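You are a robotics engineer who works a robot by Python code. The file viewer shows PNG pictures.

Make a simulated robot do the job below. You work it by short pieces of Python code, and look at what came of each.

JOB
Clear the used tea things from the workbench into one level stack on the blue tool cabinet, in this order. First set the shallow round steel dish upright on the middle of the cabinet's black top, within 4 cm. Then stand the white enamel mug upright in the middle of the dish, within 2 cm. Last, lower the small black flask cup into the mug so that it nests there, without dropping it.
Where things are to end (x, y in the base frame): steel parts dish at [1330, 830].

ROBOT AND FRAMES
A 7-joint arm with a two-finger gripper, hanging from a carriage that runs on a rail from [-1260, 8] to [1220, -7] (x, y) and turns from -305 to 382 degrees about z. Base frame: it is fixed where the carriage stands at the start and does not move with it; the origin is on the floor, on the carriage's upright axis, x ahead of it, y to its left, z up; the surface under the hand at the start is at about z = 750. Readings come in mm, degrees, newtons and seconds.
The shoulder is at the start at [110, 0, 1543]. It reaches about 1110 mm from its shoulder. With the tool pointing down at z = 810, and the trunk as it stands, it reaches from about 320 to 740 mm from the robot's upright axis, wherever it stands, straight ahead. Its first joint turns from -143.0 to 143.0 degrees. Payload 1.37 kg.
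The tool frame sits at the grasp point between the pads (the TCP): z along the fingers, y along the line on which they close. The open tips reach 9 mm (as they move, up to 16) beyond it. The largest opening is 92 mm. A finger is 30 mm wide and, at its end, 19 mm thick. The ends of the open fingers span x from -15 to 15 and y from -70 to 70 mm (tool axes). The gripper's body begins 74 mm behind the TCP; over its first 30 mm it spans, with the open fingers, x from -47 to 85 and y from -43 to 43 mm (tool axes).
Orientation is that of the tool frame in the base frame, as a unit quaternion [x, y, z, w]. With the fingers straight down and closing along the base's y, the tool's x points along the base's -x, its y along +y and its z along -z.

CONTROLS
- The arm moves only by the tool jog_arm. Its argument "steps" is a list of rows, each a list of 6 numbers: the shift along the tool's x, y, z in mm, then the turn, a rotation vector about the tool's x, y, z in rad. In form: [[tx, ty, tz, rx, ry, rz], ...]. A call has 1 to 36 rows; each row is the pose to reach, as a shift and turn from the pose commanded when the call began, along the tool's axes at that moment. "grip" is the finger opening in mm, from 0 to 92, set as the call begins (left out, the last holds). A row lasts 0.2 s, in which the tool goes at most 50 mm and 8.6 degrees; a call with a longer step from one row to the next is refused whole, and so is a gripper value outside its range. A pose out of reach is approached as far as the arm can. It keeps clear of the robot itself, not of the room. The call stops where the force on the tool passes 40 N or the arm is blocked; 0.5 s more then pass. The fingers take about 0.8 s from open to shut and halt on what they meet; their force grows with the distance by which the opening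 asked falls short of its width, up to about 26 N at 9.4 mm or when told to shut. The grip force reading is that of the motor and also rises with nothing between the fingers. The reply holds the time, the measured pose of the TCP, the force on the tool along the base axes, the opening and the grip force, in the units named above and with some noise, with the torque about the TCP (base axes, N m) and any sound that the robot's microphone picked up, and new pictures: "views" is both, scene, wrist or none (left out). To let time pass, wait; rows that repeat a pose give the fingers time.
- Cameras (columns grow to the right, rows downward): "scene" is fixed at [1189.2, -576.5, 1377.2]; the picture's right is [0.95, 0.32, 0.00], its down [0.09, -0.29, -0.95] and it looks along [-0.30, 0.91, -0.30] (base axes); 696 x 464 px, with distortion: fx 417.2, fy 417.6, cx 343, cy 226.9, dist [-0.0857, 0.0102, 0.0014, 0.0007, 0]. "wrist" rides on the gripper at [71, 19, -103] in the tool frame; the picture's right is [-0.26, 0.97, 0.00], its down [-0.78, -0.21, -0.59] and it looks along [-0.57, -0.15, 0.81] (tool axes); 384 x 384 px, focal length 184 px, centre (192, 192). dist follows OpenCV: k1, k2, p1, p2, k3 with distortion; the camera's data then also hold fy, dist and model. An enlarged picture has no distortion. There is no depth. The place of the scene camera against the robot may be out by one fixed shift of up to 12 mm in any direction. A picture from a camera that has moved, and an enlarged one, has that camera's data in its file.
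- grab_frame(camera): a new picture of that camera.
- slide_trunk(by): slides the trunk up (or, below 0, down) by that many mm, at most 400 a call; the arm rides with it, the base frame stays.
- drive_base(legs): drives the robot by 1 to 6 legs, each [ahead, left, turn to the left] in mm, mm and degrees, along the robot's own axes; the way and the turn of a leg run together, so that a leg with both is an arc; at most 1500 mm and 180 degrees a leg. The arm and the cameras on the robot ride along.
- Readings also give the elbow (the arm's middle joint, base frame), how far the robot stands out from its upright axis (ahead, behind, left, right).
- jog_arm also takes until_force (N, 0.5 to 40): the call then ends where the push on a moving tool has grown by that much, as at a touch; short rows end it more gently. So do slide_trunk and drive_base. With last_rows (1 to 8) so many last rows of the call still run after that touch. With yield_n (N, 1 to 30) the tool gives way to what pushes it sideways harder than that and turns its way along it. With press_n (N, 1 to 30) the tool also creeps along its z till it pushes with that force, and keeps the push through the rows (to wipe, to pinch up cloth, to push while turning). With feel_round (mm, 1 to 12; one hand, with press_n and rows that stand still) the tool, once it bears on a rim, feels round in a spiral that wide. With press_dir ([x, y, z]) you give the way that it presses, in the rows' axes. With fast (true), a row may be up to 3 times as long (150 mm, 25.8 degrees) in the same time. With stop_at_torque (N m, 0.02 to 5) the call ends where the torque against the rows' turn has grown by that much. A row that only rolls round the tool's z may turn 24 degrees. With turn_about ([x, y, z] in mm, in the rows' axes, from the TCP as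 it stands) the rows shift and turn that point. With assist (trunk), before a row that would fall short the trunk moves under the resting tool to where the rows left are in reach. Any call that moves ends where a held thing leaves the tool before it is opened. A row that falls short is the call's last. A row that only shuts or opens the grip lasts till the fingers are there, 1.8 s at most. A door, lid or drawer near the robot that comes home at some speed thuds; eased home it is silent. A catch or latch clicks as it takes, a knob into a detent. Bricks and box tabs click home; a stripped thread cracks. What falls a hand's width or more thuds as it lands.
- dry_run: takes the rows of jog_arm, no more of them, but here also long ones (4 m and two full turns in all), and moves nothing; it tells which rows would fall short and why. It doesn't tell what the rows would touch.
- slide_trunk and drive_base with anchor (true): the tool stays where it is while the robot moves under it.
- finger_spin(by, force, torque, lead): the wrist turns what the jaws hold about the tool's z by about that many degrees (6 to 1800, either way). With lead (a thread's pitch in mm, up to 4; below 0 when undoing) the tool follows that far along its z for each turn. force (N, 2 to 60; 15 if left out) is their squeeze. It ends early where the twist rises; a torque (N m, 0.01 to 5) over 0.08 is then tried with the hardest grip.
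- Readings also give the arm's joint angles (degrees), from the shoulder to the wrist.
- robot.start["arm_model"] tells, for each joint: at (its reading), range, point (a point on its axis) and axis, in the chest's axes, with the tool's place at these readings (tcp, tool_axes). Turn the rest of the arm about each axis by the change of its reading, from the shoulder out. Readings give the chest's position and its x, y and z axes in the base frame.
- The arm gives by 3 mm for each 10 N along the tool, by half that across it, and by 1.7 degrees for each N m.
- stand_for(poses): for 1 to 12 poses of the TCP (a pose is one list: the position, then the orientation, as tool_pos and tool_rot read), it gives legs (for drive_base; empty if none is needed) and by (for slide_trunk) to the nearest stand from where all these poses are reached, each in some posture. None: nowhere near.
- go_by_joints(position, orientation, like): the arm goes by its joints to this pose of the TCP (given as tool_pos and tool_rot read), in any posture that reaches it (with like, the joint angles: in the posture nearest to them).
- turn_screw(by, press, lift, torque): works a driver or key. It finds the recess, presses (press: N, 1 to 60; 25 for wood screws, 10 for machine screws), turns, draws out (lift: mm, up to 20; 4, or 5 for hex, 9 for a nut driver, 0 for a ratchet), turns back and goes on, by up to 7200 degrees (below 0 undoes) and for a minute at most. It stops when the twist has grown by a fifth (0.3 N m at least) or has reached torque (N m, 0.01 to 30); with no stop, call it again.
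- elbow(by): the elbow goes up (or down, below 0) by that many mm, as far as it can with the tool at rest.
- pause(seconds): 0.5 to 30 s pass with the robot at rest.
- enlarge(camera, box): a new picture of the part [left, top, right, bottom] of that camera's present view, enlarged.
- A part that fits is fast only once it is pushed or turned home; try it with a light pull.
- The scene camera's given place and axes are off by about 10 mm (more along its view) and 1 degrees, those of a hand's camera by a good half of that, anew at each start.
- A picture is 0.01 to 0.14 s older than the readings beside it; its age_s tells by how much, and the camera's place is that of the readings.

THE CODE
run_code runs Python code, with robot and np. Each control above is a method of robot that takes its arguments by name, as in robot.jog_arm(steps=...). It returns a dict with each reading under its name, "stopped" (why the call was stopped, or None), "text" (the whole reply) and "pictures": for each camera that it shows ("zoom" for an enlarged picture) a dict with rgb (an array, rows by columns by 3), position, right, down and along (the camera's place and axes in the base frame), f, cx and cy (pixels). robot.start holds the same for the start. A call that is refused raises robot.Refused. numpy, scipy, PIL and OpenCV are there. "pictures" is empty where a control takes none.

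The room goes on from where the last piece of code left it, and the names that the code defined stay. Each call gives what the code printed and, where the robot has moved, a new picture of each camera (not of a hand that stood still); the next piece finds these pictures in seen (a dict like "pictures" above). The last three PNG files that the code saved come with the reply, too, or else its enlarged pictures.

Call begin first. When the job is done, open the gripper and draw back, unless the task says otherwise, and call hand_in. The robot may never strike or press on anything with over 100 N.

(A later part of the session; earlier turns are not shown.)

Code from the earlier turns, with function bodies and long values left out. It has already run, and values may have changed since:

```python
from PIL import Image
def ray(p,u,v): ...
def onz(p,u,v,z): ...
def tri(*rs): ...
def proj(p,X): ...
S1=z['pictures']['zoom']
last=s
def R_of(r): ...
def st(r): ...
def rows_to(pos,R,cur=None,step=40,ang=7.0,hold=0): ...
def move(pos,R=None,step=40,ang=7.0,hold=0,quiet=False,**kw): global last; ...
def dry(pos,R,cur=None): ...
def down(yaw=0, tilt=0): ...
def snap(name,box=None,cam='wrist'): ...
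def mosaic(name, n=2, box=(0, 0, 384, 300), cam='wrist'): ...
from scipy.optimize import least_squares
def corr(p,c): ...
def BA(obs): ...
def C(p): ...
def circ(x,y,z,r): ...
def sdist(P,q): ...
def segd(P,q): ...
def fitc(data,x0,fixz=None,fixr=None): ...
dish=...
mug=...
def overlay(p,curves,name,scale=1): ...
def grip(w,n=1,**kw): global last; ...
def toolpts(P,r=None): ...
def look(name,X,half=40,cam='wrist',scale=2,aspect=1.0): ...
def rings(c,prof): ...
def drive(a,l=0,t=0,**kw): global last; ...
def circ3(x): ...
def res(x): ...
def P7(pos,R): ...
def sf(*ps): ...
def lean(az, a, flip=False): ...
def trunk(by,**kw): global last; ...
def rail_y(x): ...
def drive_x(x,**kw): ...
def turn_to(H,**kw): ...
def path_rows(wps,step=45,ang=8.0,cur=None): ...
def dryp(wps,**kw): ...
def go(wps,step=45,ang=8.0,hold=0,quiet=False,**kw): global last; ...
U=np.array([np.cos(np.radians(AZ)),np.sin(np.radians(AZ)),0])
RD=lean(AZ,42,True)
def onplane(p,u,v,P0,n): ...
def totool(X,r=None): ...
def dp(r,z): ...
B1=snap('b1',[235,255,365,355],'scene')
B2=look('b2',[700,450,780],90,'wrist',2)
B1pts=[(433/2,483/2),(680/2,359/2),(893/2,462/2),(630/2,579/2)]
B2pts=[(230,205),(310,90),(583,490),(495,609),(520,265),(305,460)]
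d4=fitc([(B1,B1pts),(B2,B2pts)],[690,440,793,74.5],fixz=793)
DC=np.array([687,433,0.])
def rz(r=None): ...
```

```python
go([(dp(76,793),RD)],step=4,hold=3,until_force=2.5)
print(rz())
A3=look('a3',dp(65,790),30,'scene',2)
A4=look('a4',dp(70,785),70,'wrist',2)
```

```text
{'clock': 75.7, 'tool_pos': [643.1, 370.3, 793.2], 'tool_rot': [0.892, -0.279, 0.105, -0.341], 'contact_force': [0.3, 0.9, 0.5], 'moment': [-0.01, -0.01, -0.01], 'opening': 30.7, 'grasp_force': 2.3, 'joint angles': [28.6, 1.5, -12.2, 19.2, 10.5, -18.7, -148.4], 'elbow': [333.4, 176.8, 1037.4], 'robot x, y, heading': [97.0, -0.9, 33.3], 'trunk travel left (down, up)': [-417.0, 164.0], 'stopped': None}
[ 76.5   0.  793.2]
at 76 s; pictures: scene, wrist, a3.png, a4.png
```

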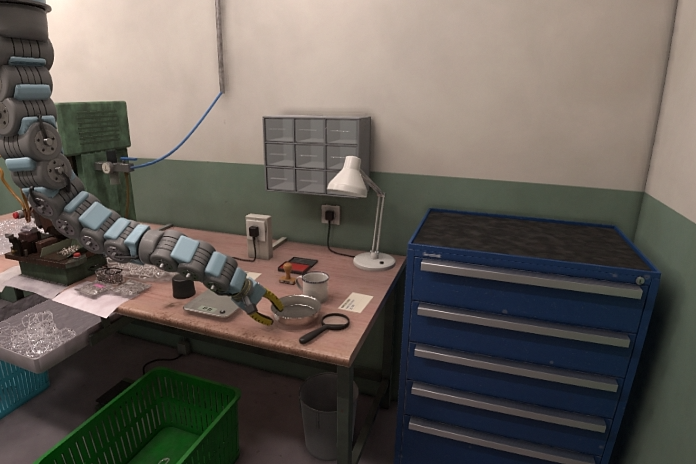

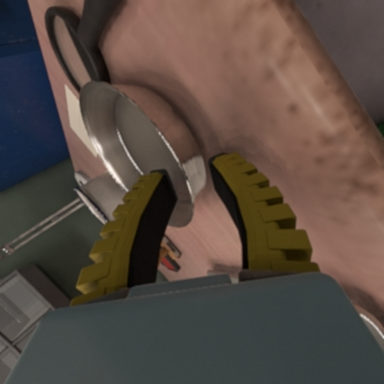

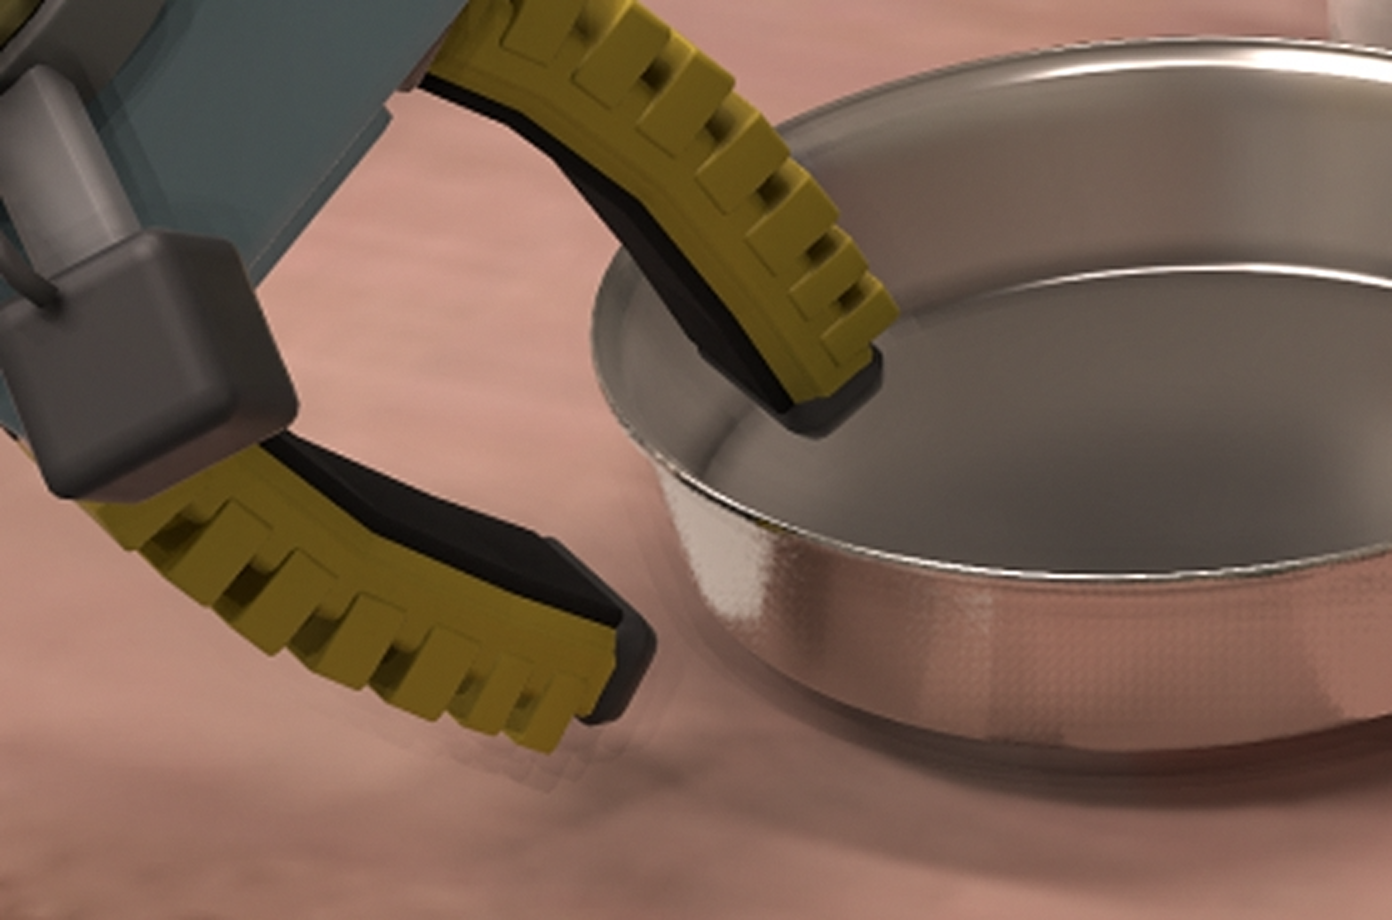

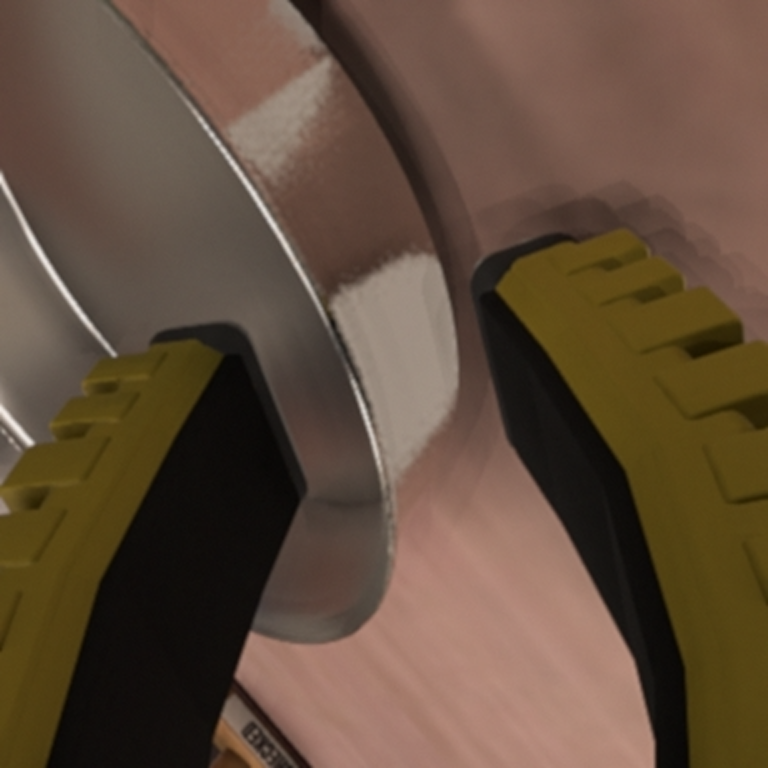

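```python
grip(20,4)
go([(dp(73,782),RD)],step=3,hold=3,until_force=2.5)
print(rz())
A3=look('a3',dp(65,790),30,'scene',2)
A4=look('a4',dp(70,780),70,'wrist',2)
```

```text
{'clock': 78.5, 'tool_pos': [645.2, 374.4, 783.4], 'tool_rot': [0.891, -0.279, 0.108, -0.342], 'contact_force': [0.0, 0.6, -0.5], 'moment': [-0.03, 0.0, 0.01], 'opening': 21.1, 'grasp_force': 3.7, 'joint angles': [28.8, 2.0, -11.7, 18.1, 12.2, -17.5, -149.4], 'elbow': [338.0, 175.6, 1027.8], 'robot x, y, heading': [97.0, -0.9, 33.3], 'trunk travel left (down, up)': [-417.0, 164.0], 'stopped': None}
[ 72.   -0.6 783.4]
at 79 s; pictures: scene, wrist, a3.png, a4.png
```

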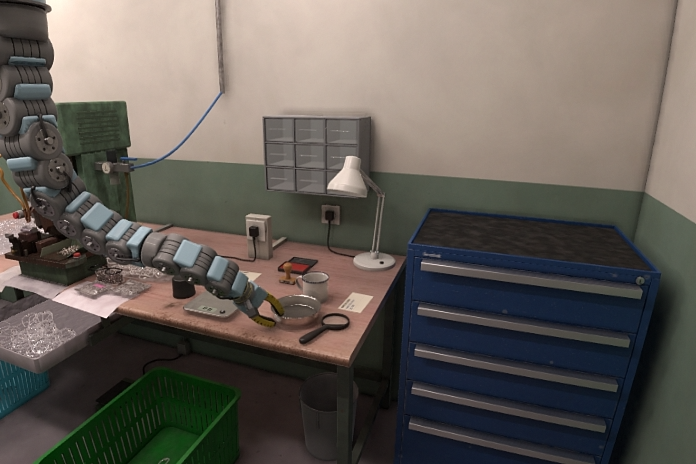

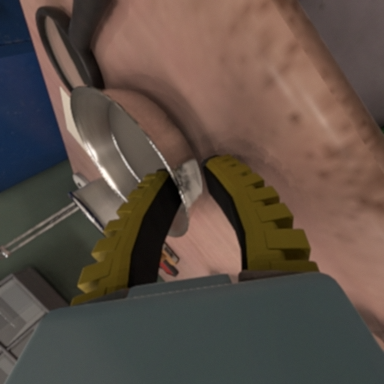

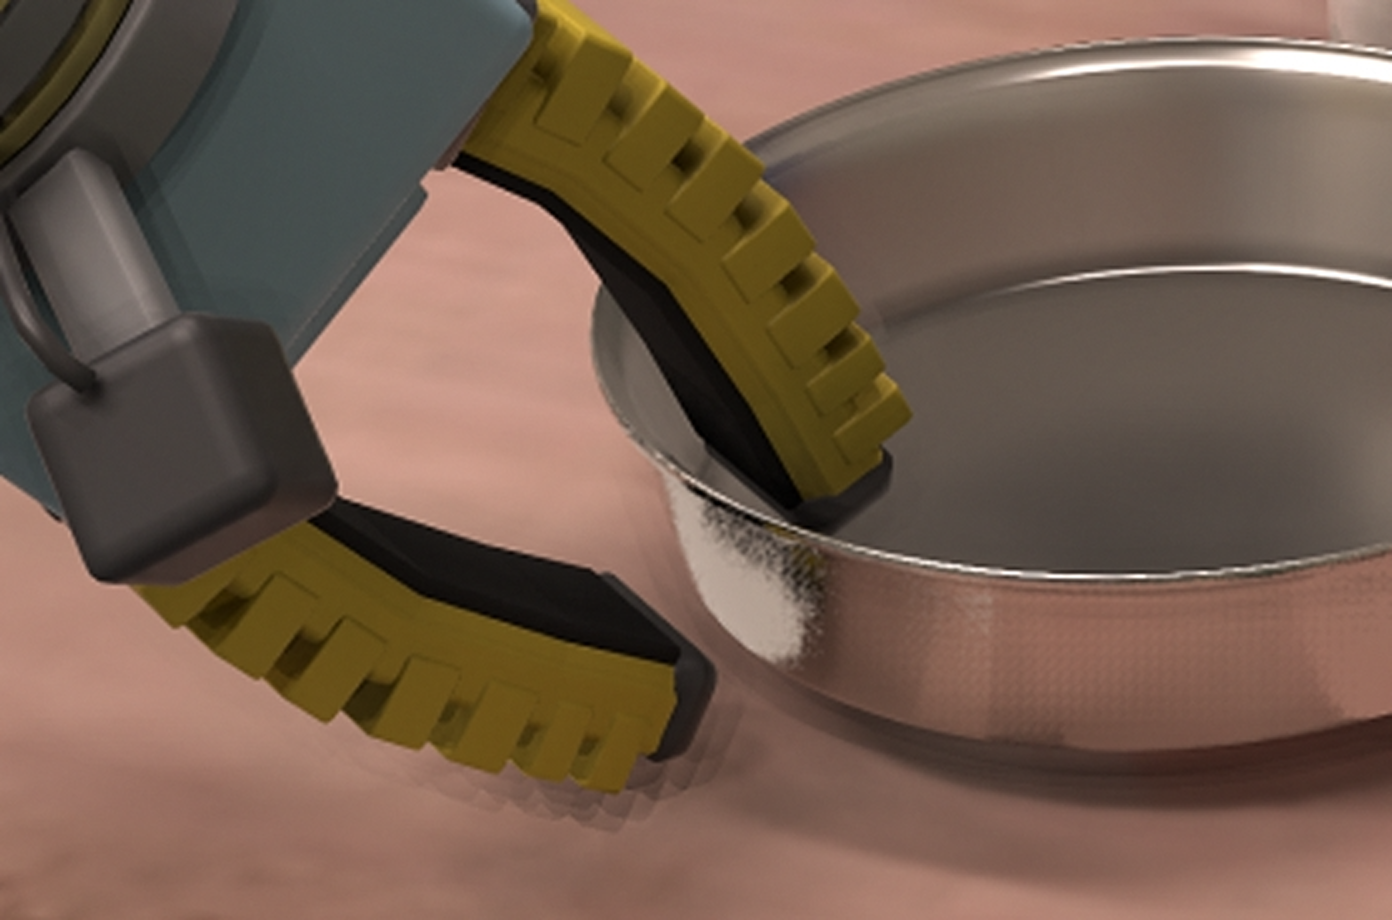

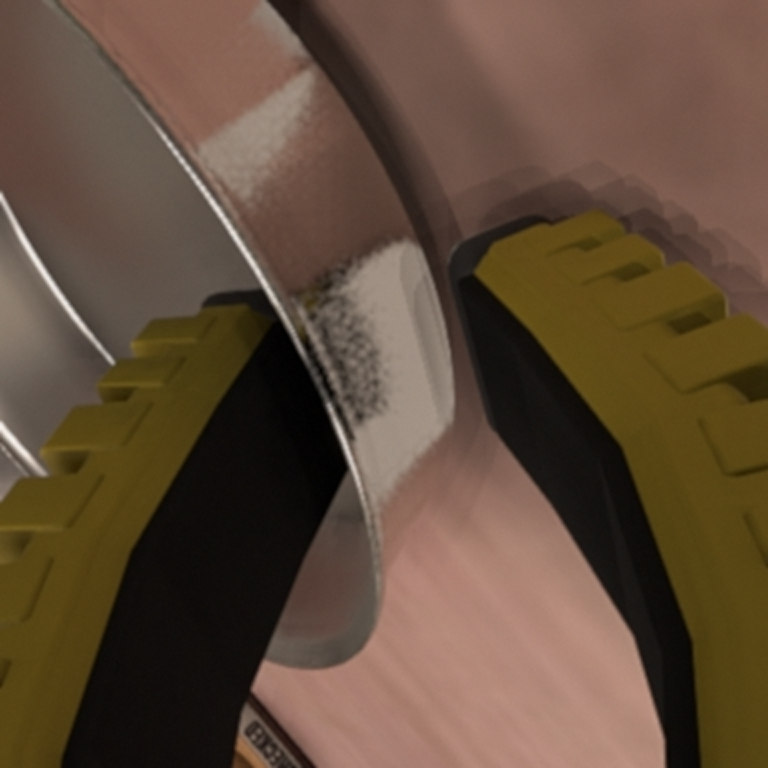

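```python
def weigh(t=3):
    global last
    r=robot.pause(seconds=t);last=r
    print({k:v for k,v in r.items() if 'force' in k or 'moment' in k or k=='opening'});return r
r=weigh();print(r['text'])
grip(12,4);st(last)
grip(0,6);st(last)
A3=look('a3',dp(40,785),40,'scene',2)
A4=look('a4',dp(70,780),70,'wrist',2)
```

```text
{'contact_force': [0.1, -0.7, 0.7], 'mean force': [-0.09, 0.01, 0.12], 'moment': [0.01, 0.01, -0.02], 'opening': 21.1, 'grasp_force': 3.1}
clock: 81.5
tool_pos: [645.2, 374.4, 783.4]
tool_rot: [0.891, -0.279, 0.108, -0.342]
contact_force: [0.1, -0.7, 0.7]
mean force: [-0.09, 0.01, 0.12]
moment: [0.01, 0.01, -0.02]
opening: 21.1
grasp_force: 3.1
joint angles: [28.8, 2.0, -11.7, 18.1, 12.2, -17.5, -149.4]
elbow: [339.3, 177.6, 1031.3]
trunk travel left (down, up): [-417.0, 164.0]
robot x, y, heading: [97.0, -0.9, 33.3]
stands out: [697.0, 140.0, 110.0, 113.0]
chest position: [95.7, -0.4, 1499.5]
chest axes: [[0.8377, 0.5461, 0.0], [-0.5461, 0.8377, 0.0], [0.0, 0.0, 1.0]]
{'clock': 82.7, 'tool_pos': [645.3, 374.4, 783.5], 'tool_rot': [0.891, -0.279, 0.108, -0.342], 'contact_force': [0.5, -0.7, 0.6], 'moment': [-0.02, -0.01, 0.02], 'opening': 13.7, 'grasp_force': 3.3, 'joint angles': [28.8, 2.0, -11.7, 18.1, 12.2, -17.5, -149.4], 'elbow': [339.3, 177.6, 1031.3], 'robot x, y, heading': [97.0, -0.9, 33.3], 'trunk travel left (down, up)': [-417.0, 164.0], 'stopped': None}
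{'clock': 84.5, 'tool_pos': [645.0, 374.1, 783.8], 'tool_rot': [0.891, -0.278, 0.107, -0.342], 'contact_force': [-0.4, -0.9, 2.1], 'moment': [-0.05, 0.06, 0.03], 'opening': 0.2, 'grasp_force': 22.2, 'joint angles': [28.7, 1.9, -11.7, 18.1, 11.9, -17.5, -149.2], 'elbow': [340.5, 172.6, 1034.9], 'robot x, y, heading': [97.0, -0.9, 33.3], 'trunk travel left (down, up)': [-417.0, 164.0], 'stopped': None}
at 85 s; pictures: scene, wrist, a3.png, a4.png
```

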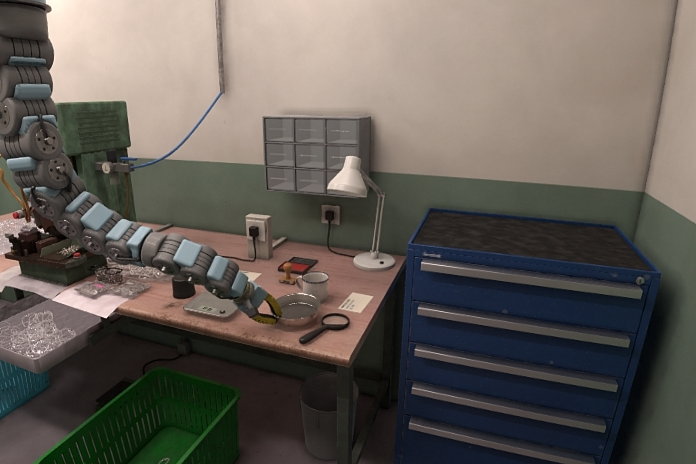

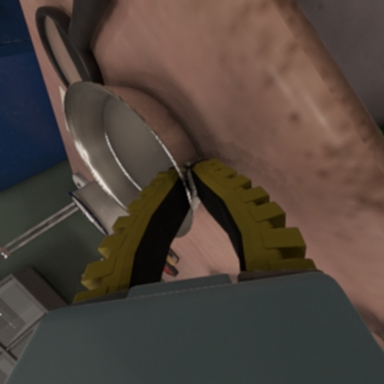

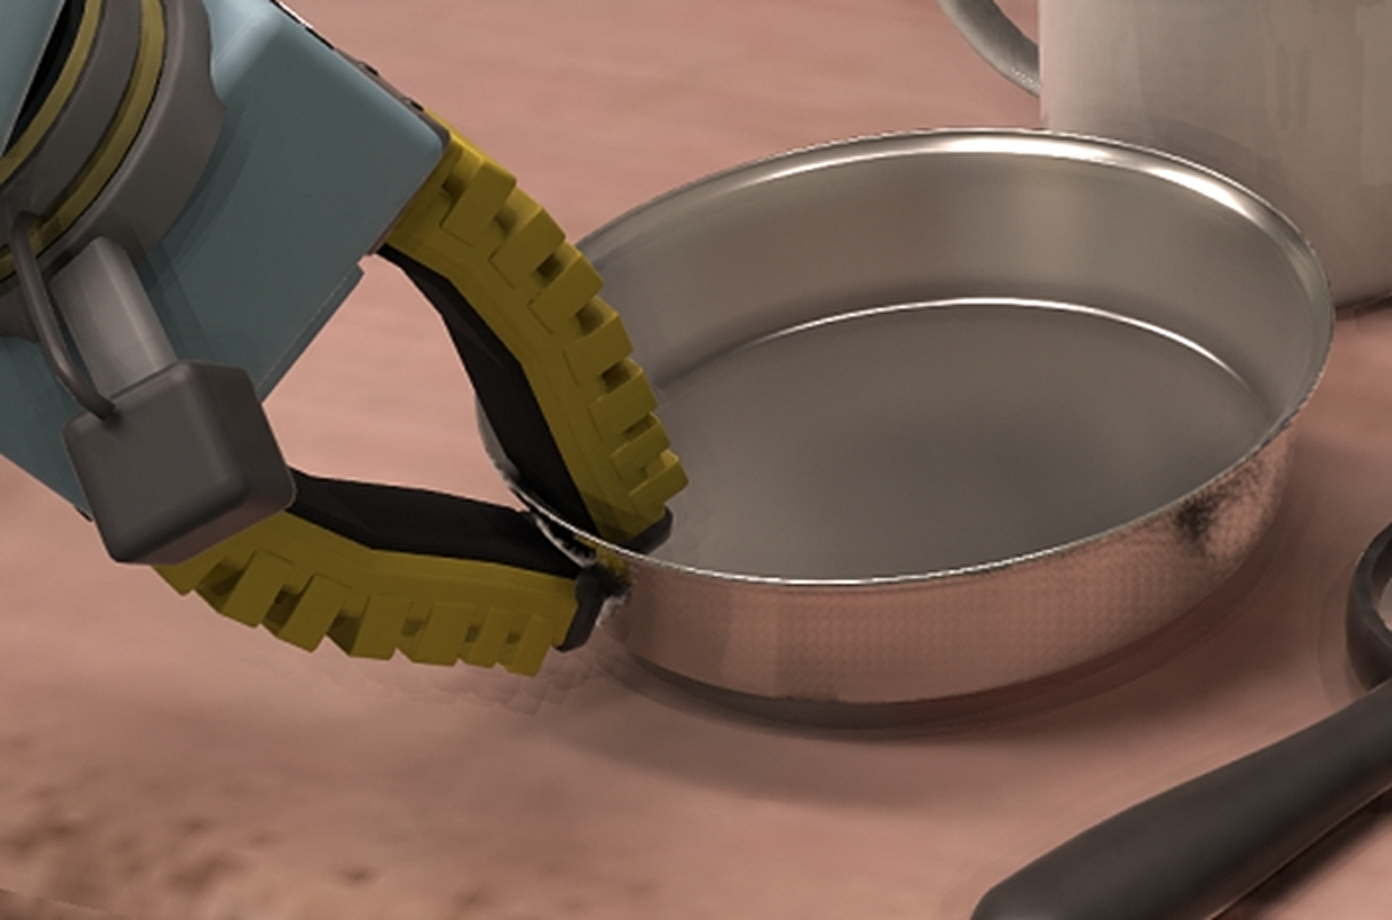

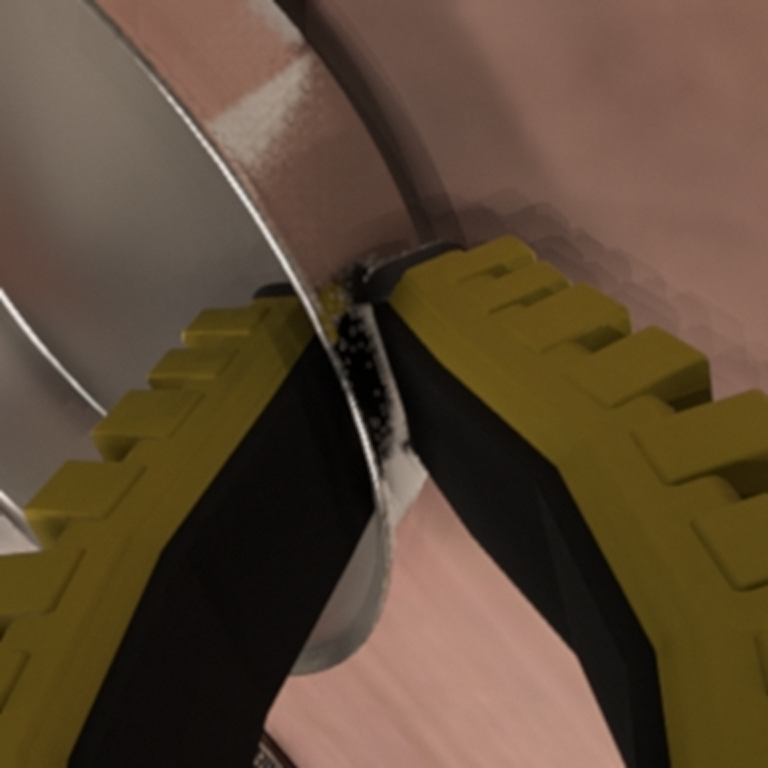

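```python
go([(dp(75,808),RD)],step=4,hold=3)
weigh(3)
A3=look('a3',dp(20,805),40,'scene',2)
A4=look('a4',dp(30,805),110,'wrist',2)
```

```text
{'clock': 87.4, 'tool_pos': [643.8, 372.7, 807.3], 'tool_rot': [0.89, -0.283, 0.106, -0.342], 'contact_force': [-0.3, -0.6, -2.9], 'moment': [-0.15, 0.15, 0.02], 'opening': 0.2, 'grasp_force': 23.2, 'joint angles': [27.4, 1.2, -12.3, 20.2, 9.5, -19.3, -146.6], 'elbow': [332.4, 181.6, 1039.4], 'robot x, y, heading': [97.0, -0.9, 33.3], 'trunk travel left (down, up)': [-417.0, 164.0], 'stopped': None}
{'contact_force': [0.0, -0.7, -3.7], 'mean force': [-0.09, -0.08, -3.06], 'moment': [-0.18, 0.11, -0.01], 'opening': 0.2, 'grasp_force': 22.3}
at 90 s; pictures: scene, wrist, a3.png, a4.png
```

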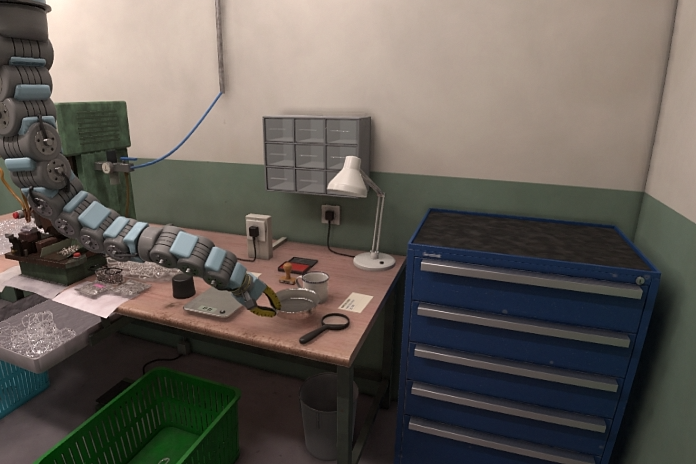

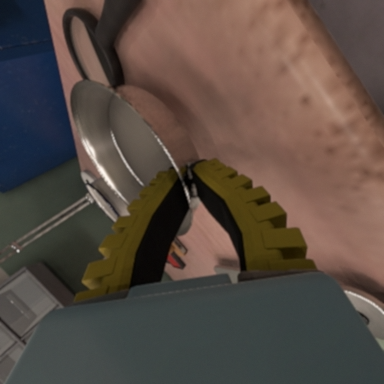

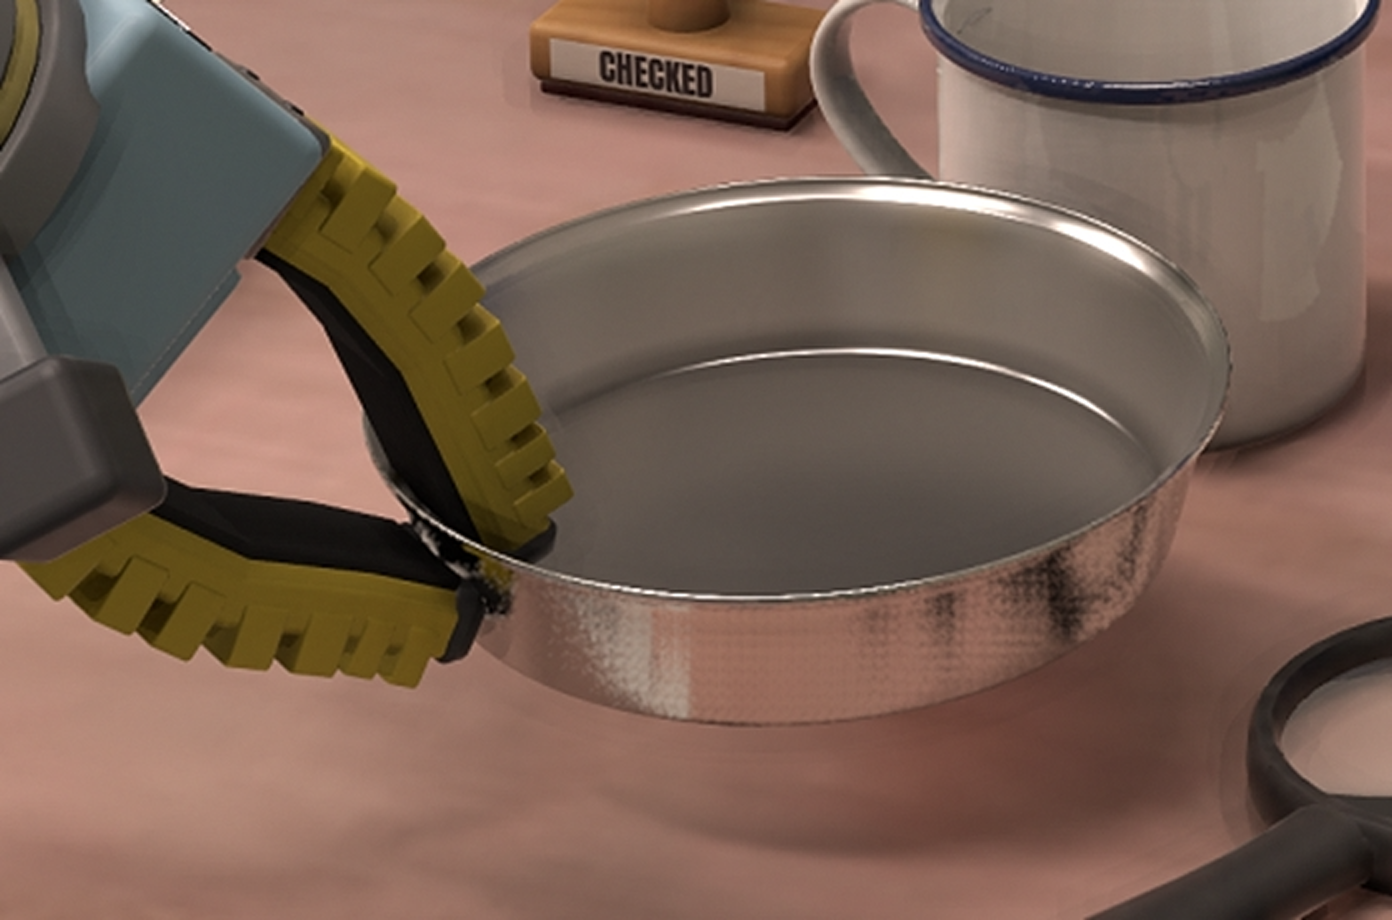

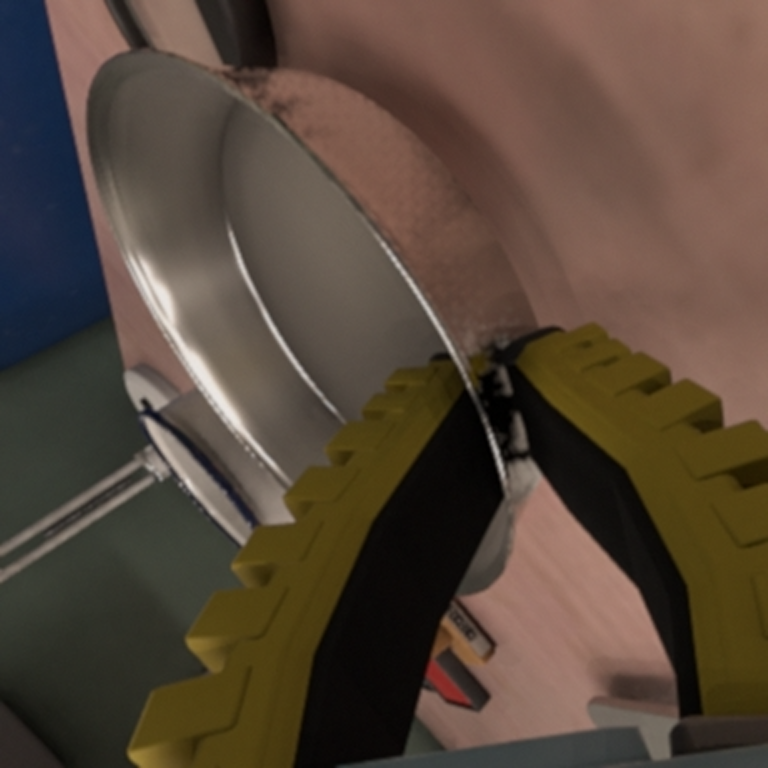

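```python
def fit3(data,x0,r):
    def res(x):
        c=circ3(np.r_[x[:3],r,x[3:5]])
        return np.array([segd(proj(C(p),c),np.array(q,float)) for p,pts in data for q in pts])
    s_=least_squares(res,x0,loss='soft_l1');print(s_.x[:3],'tilt',np.degrees(s_.x[3:]),s_.fun);return s_.x
x=fit3([(A4,[(86,125),(140,48),(280,118),(390,250),(470,385),(505,490),(130,275),(210,425)]),(A3,[(363,425),(850,177),(1232,375),(720,602),(1000,565),(520,566),(600,212)])],[687,433,817,0,0],74.5)
DISH_T=totool(x[:3]);print(DISH_T)
weigh(10)
A5=look('a5',dp(30,805),110,'wrist',2)
Image.fromarray(np.dstack([A4['rgb'][...,1],A5['rgb'][...,1],A5['rgb'][...,1]])).save('o1.png')
dryp([(dp(110,900),RD),(dp(110,1060),RD)])
```

```text
[688.8 429.1 816.3] tilt [2.6 0.1] [-1.9  0.4  5.5 -0.   0.7  1.2  0.2 12.5  0.3 -0.7  3.9 -2.1 -0.6 -4.3
  0.4]
[  4.4 -59.5  41.3]
{'contact_force': [-0.5, -0.1, -3.4], 'mean force': [0.0, 0.09, -2.95], 'moment': [-0.19, 0.1, 0.01], 'opening': 0.2, 'grasp_force': 21.8}
7 every row is in reach
at 100 s; pictures: scene, wrist, a5.png, o1.png
```

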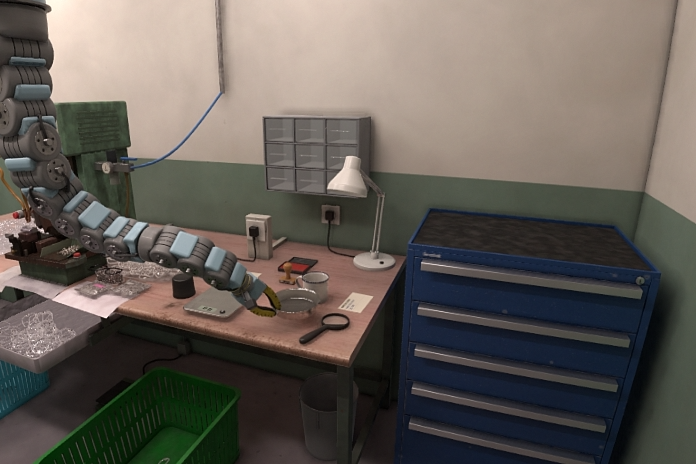

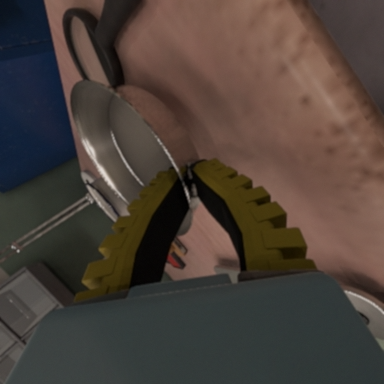

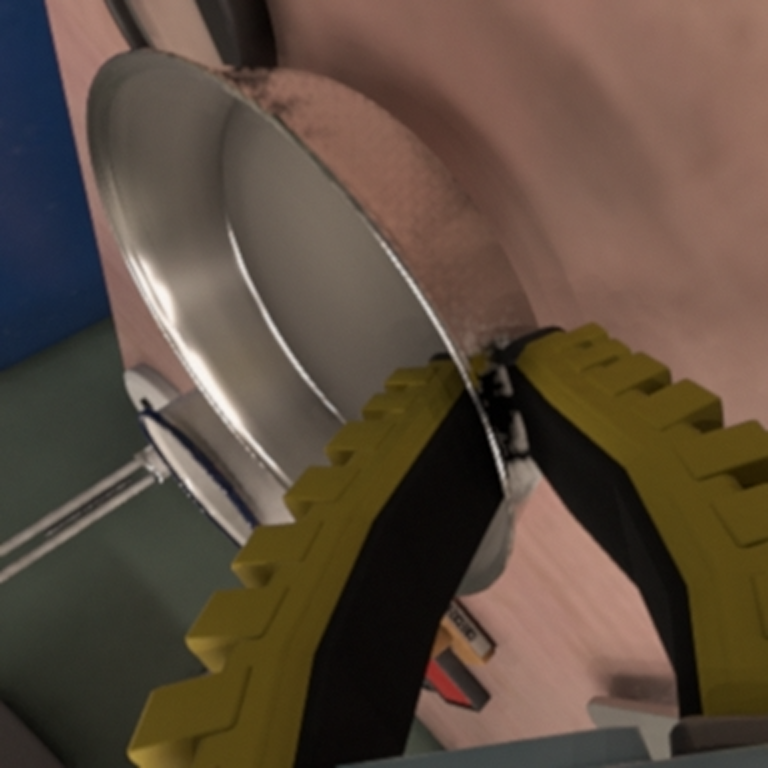

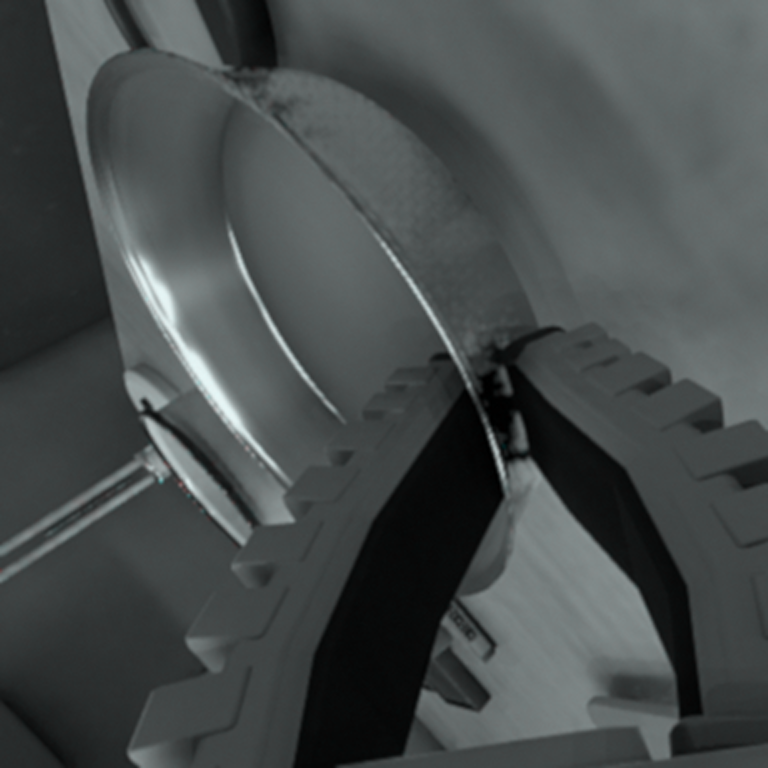

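```python
def smooth(pos,R=None,vmax=20,amax=3.0,hold=2,quiet=False,**kw):
    global last
    R=R_of(last) if R is None else R
    p0=np.array(last['tool_pos']);R0=R_of(last)
    d=R0.inv().apply(np.array(pos,float)-p0);rv=(R0.inv()*R).as_rotvec()
    n=int(np.clip(np.ceil(1.57*max(np.linalg.norm(d)/vmax,np.degrees(np.linalg.norm(rv))/amax)),3,36-hold))
    f=(1-np.cos(np.pi*np.arange(1,n+1)/n))/2
    rows=[[float(x) for x in np.r_[d,rv]*k] for k in f];rows+=[rows[-1]]*hold
    last=robot.jog_arm(steps=rows,**kw)
    if not quiet or last['stopped']: st(last)
    return last
smooth(dp(110,1060),RD,vmax=18)
drive_x(760)
```

```text
{'clock': 105.5, 'tool_pos': [626.4, 342.1, 1060.4], 'tool_rot': [0.891, -0.279, 0.107, -0.342], 'contact_force': [0.0, -0.9, -2.6], 'moment': [-0.16, 0.16, -0.04], 'opening': 0.2, 'grasp_force': 22.5, 'joint angles': [12.0, 1.1, -16.7, 35.4, -6.9, -36.9, -136.8], 'elbow': [331.0, 208.0, 1132.8], 'robot x, y, heading': [97.0, -0.9, 33.3], 'trunk travel left (down, up)': [-417.0, 164.0], 'stopped': None}
{'clock': 109.2, 'tool_pos': [1284.0, 342.2, 1059.8], 'tool_rot': [0.891, -0.277, 0.107, -0.343], 'contact_force': [-0.7, 0.2, -3.4], 'moment': [-0.19, 0.12, 0.01], 'opening': 0.2, 'grasp_force': 22.4, 'joint angles': [12.0, 1.1, -16.7, 35.5, -6.9, -36.9, -136.8], 'elbow': [993.9, 207.7, 1131.7], 'robot x, y, heading': [756.1, -1.9, 33.4], 'trunk travel left (down, up)': [-417.0, 164.0], 'stopped': None}
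at 109 s; pictures: scene, wrist
```

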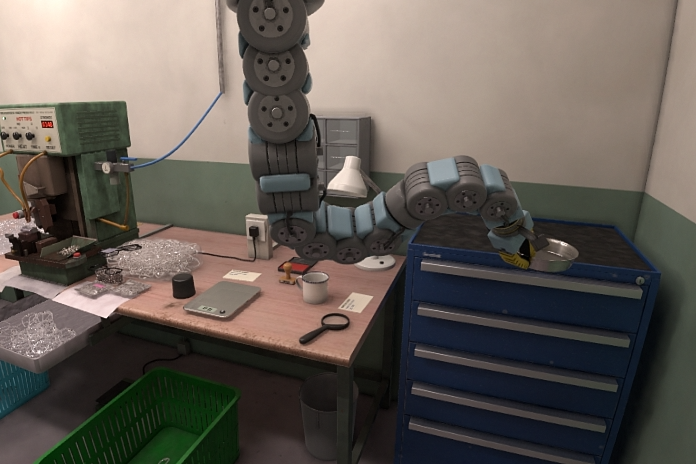

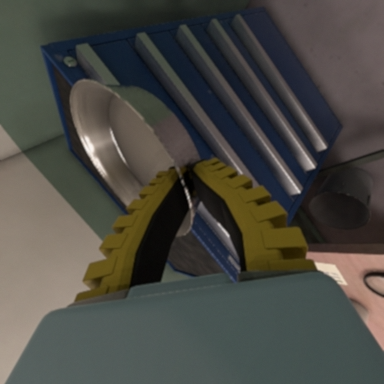

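```python
drive_x(830)
turn_to(52)
drive_x(930)
Rn=R_of(last);zt=Rn.apply([0,0,1]);az=np.degrees(np.arctan2(zt[1],zt[0]));print(az)
RP=lean(az,42,True)
TGT=np.array([1326,810,0.])
off=RP.apply(DISH_T);print(off)
pp=TGT-off*[1,1,0]
dryp([(pp+[0,0,1050],RP),(pp+[0,0,985],RP)])
```

```text
{'clock': 110.4, 'tool_pos': [1356.7, 340.1, 1059.7], 'tool_rot': [0.891, -0.277, 0.107, -0.343], 'contact_force': [-0.1, 0.5, -3.2], 'moment': [-0.16, 0.11, -0.02], 'opening': 0.2, 'grasp_force': 22.8, 'joint angles': [12.0, 1.1, -16.7, 35.5, -6.9, -36.9, -136.8], 'elbow': [1061.6, 206.6, 1134.0], 'robot x, y, heading': [835.1, -9.1, 33.8], 'trunk travel left (down, up)': [-417.0, 164.0], 'stopped': None}
{'clock': 111.9, 'tool_pos': [1222.3, 487.2, 1059.4], 'tool_rot': [0.924, -0.133, 0.051, -0.356], 'contact_force': [-0.2, -0.3, -2.8], 'moment': [-0.23, 0.06, -0.06], 'opening': 0.2, 'grasp_force': 22.9, 'joint angles': [12.1, 1.1, -16.7, 35.5, -6.8, -36.9, -136.9], 'elbow': [985.5, 268.0, 1136.2], 'robot x, y, heading': [828.2, -7.6, 51.6], 'trunk travel left (down, up)': [-417.0, 164.0], 'stopped': None}
{'clock': 113.3, 'tool_pos': [1323.1, 487.8, 1060.8], 'tool_rot': [0.924, -0.132, 0.05, -0.356], 'contact_force': [0.5, -0.1, -2.3], 'moment': [-0.21, 0.08, 0.01], 'opening': 0.2, 'grasp_force': 22.3, 'joint angles': [12.0, 1.1, -16.7, 35.5, -6.9, -36.9, -136.8], 'elbow': [1088.0, 269.0, 1133.9], 'robot x, y, heading': [933.6, -4.0, 51.8], 'trunk travel left (down, up)': [-417.0, 164.0], 'stopped': None}
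73.87503291508074
[24.2 67.9  9.1]
8 every row is in reach
at 113 s; pictures: scene, wrist
```

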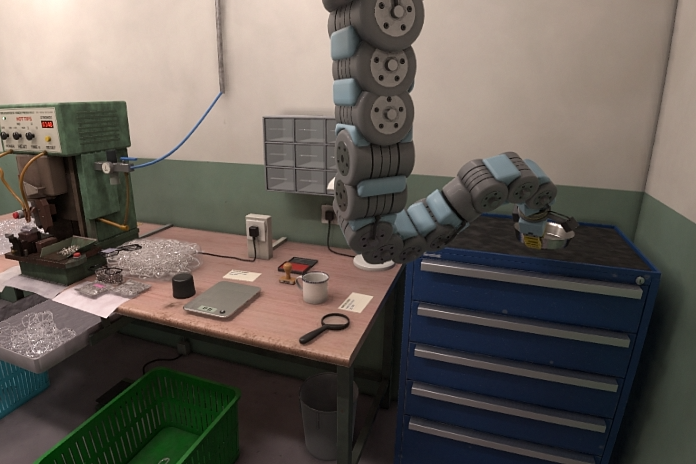

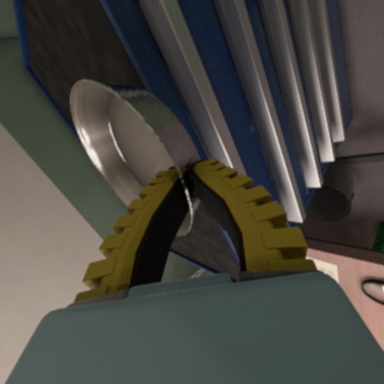

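```python
smooth(pp+[0,0,1055],RP,vmax=18)
smooth(pp+[0,0,1020],RP,vmax=8)
A3=look('a3',TGT+[0,0,1010],60,'scene',2)
A4=look('a4',toolpts(DISH_T)-30*np.array([np.cos(np.radians(az)),np.sin(np.radians(az)),0]),110,'wrist',2)
```

```text
{'clock': 118.9, 'tool_pos': [1301.3, 743.4, 1053.3], 'tool_rot': [0.924, -0.132, 0.051, -0.354], 'contact_force': [-0.2, -1.3, -2.5], 'moment': [-0.21, 0.06, -0.01], 'opening': 0.2, 'grasp_force': 22.6, 'joint angles': [7.7, 10.9, -18.1, 20.4, -17.2, -25.7, -112.3], 'elbow': [1120.6, 406.4, 1178.8], 'robot x, y, heading': [934.0, -4.0, 51.8], 'trunk travel left (down, up)': [-417.0, 164.0], 'stopped': None}
{'clock': 120.8, 'tool_pos': [1302.2, 741.5, 1019.7], 'tool_rot': [0.924, -0.132, 0.051, -0.355], 'contact_force': [0.3, -0.8, -4.2], 'moment': [-0.2, 0.09, 0.0], 'opening': 0.2, 'grasp_force': 22.5, 'joint angles': [8.5, 10.5, -17.5, 19.3, -15.7, -23.9, -112.4], 'elbow': [1120.8, 397.5, 1164.6], 'robot x, y, heading': [934.0, -4.0, 51.8], 'trunk travel left (down, up)': [-417.0, 164.0], 'stopped': None}
at 121 s; pictures: scene, wrist, a3.png, a4.png
```

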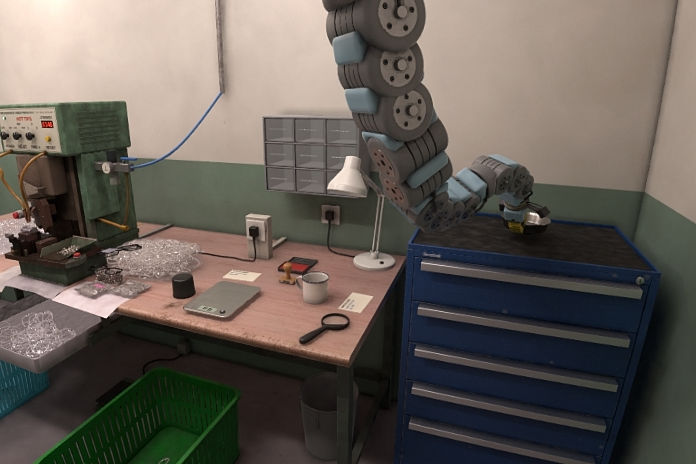

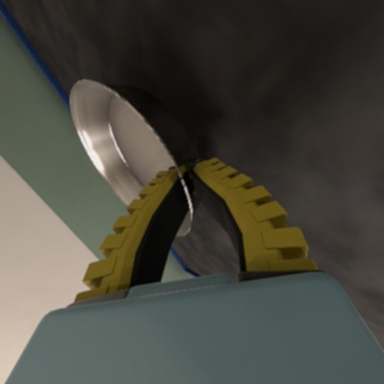

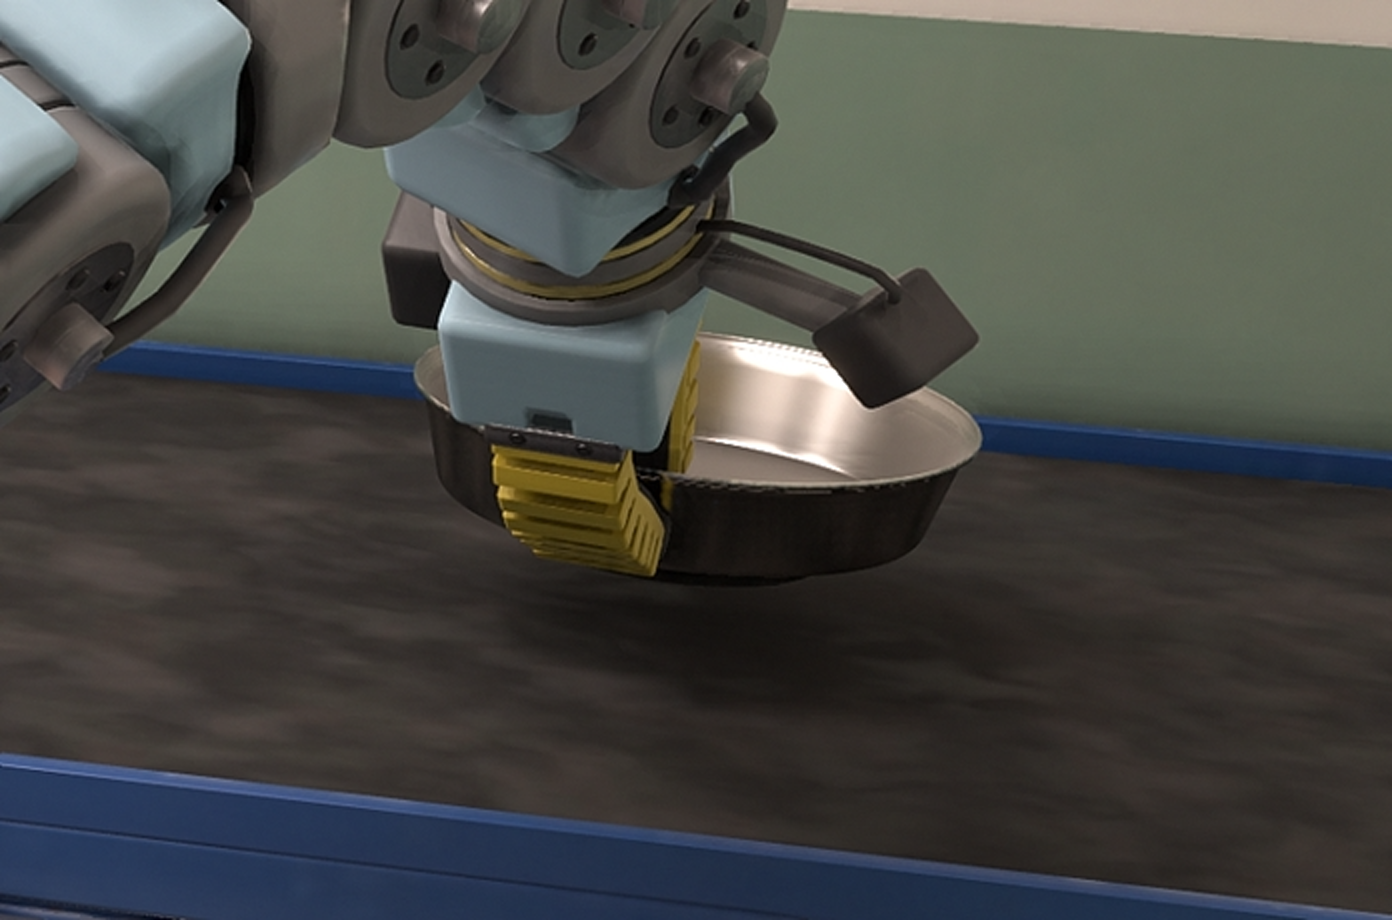

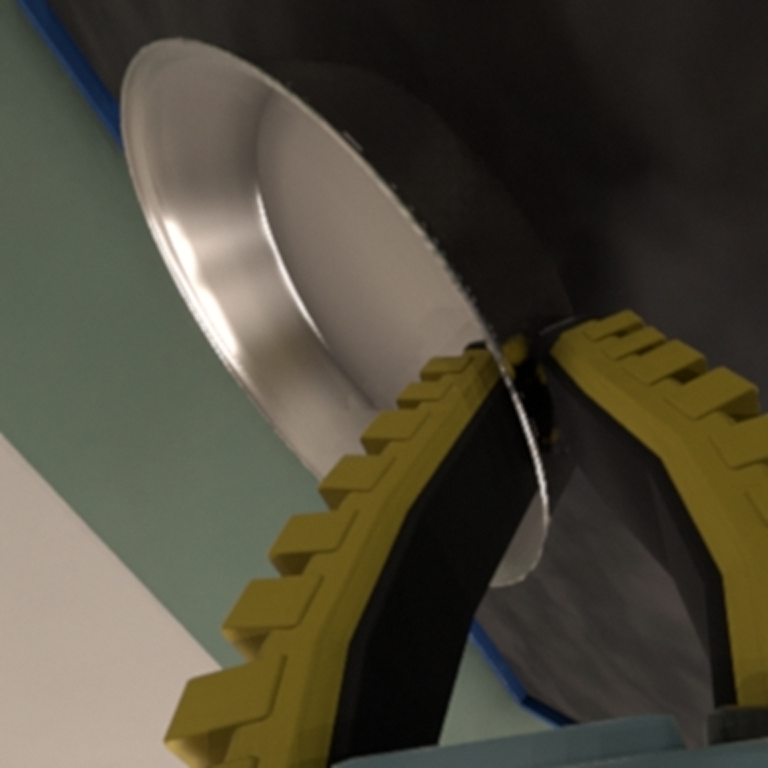

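```python
go([(pp+[0,0,980],RP)],step=2,until_force=2.0)
weigh(2);print(last['tool_pos'])
A3=look('a3',TGT+[0,0,990],60,'scene',2)
```

```text
{'clock': 124.3, 'tool_pos': [1300.7, 739.9, 992.6], 'tool_rot': [0.924, -0.132, 0.051, -0.355], 'contact_force': [-0.4, -0.6, -1.9], 'moment': [-0.18, 0.05, 0.0], 'opening': 0.2, 'grasp_force': 22.6, 'joint angles': [9.1, 10.3, -16.9, 18.2, -14.5, -22.3, -112.2], 'elbow': [1122.4, 391.6, 1155.3], 'robot x, y, heading': [934.0, -4.0, 51.8], 'trunk travel left (down, up)': [-417.0, 164.0], 'stopped': "stopped in row 15: the force on the tool changed by as much as was asked; the commanded pose now lies on the row's line, as far along as the tool got"}
{'contact_force': [-0.4, 0.2, -1.8], 'mean force': [0.1, 0.01, -2.51], 'moment': [-0.19, 0.04, 0.0], 'opening': 0.2, 'grasp_force': 22.0}
[1300.7, 739.9, 992.6]
at 126 s; pictures: scene, wrist, a3.png
```

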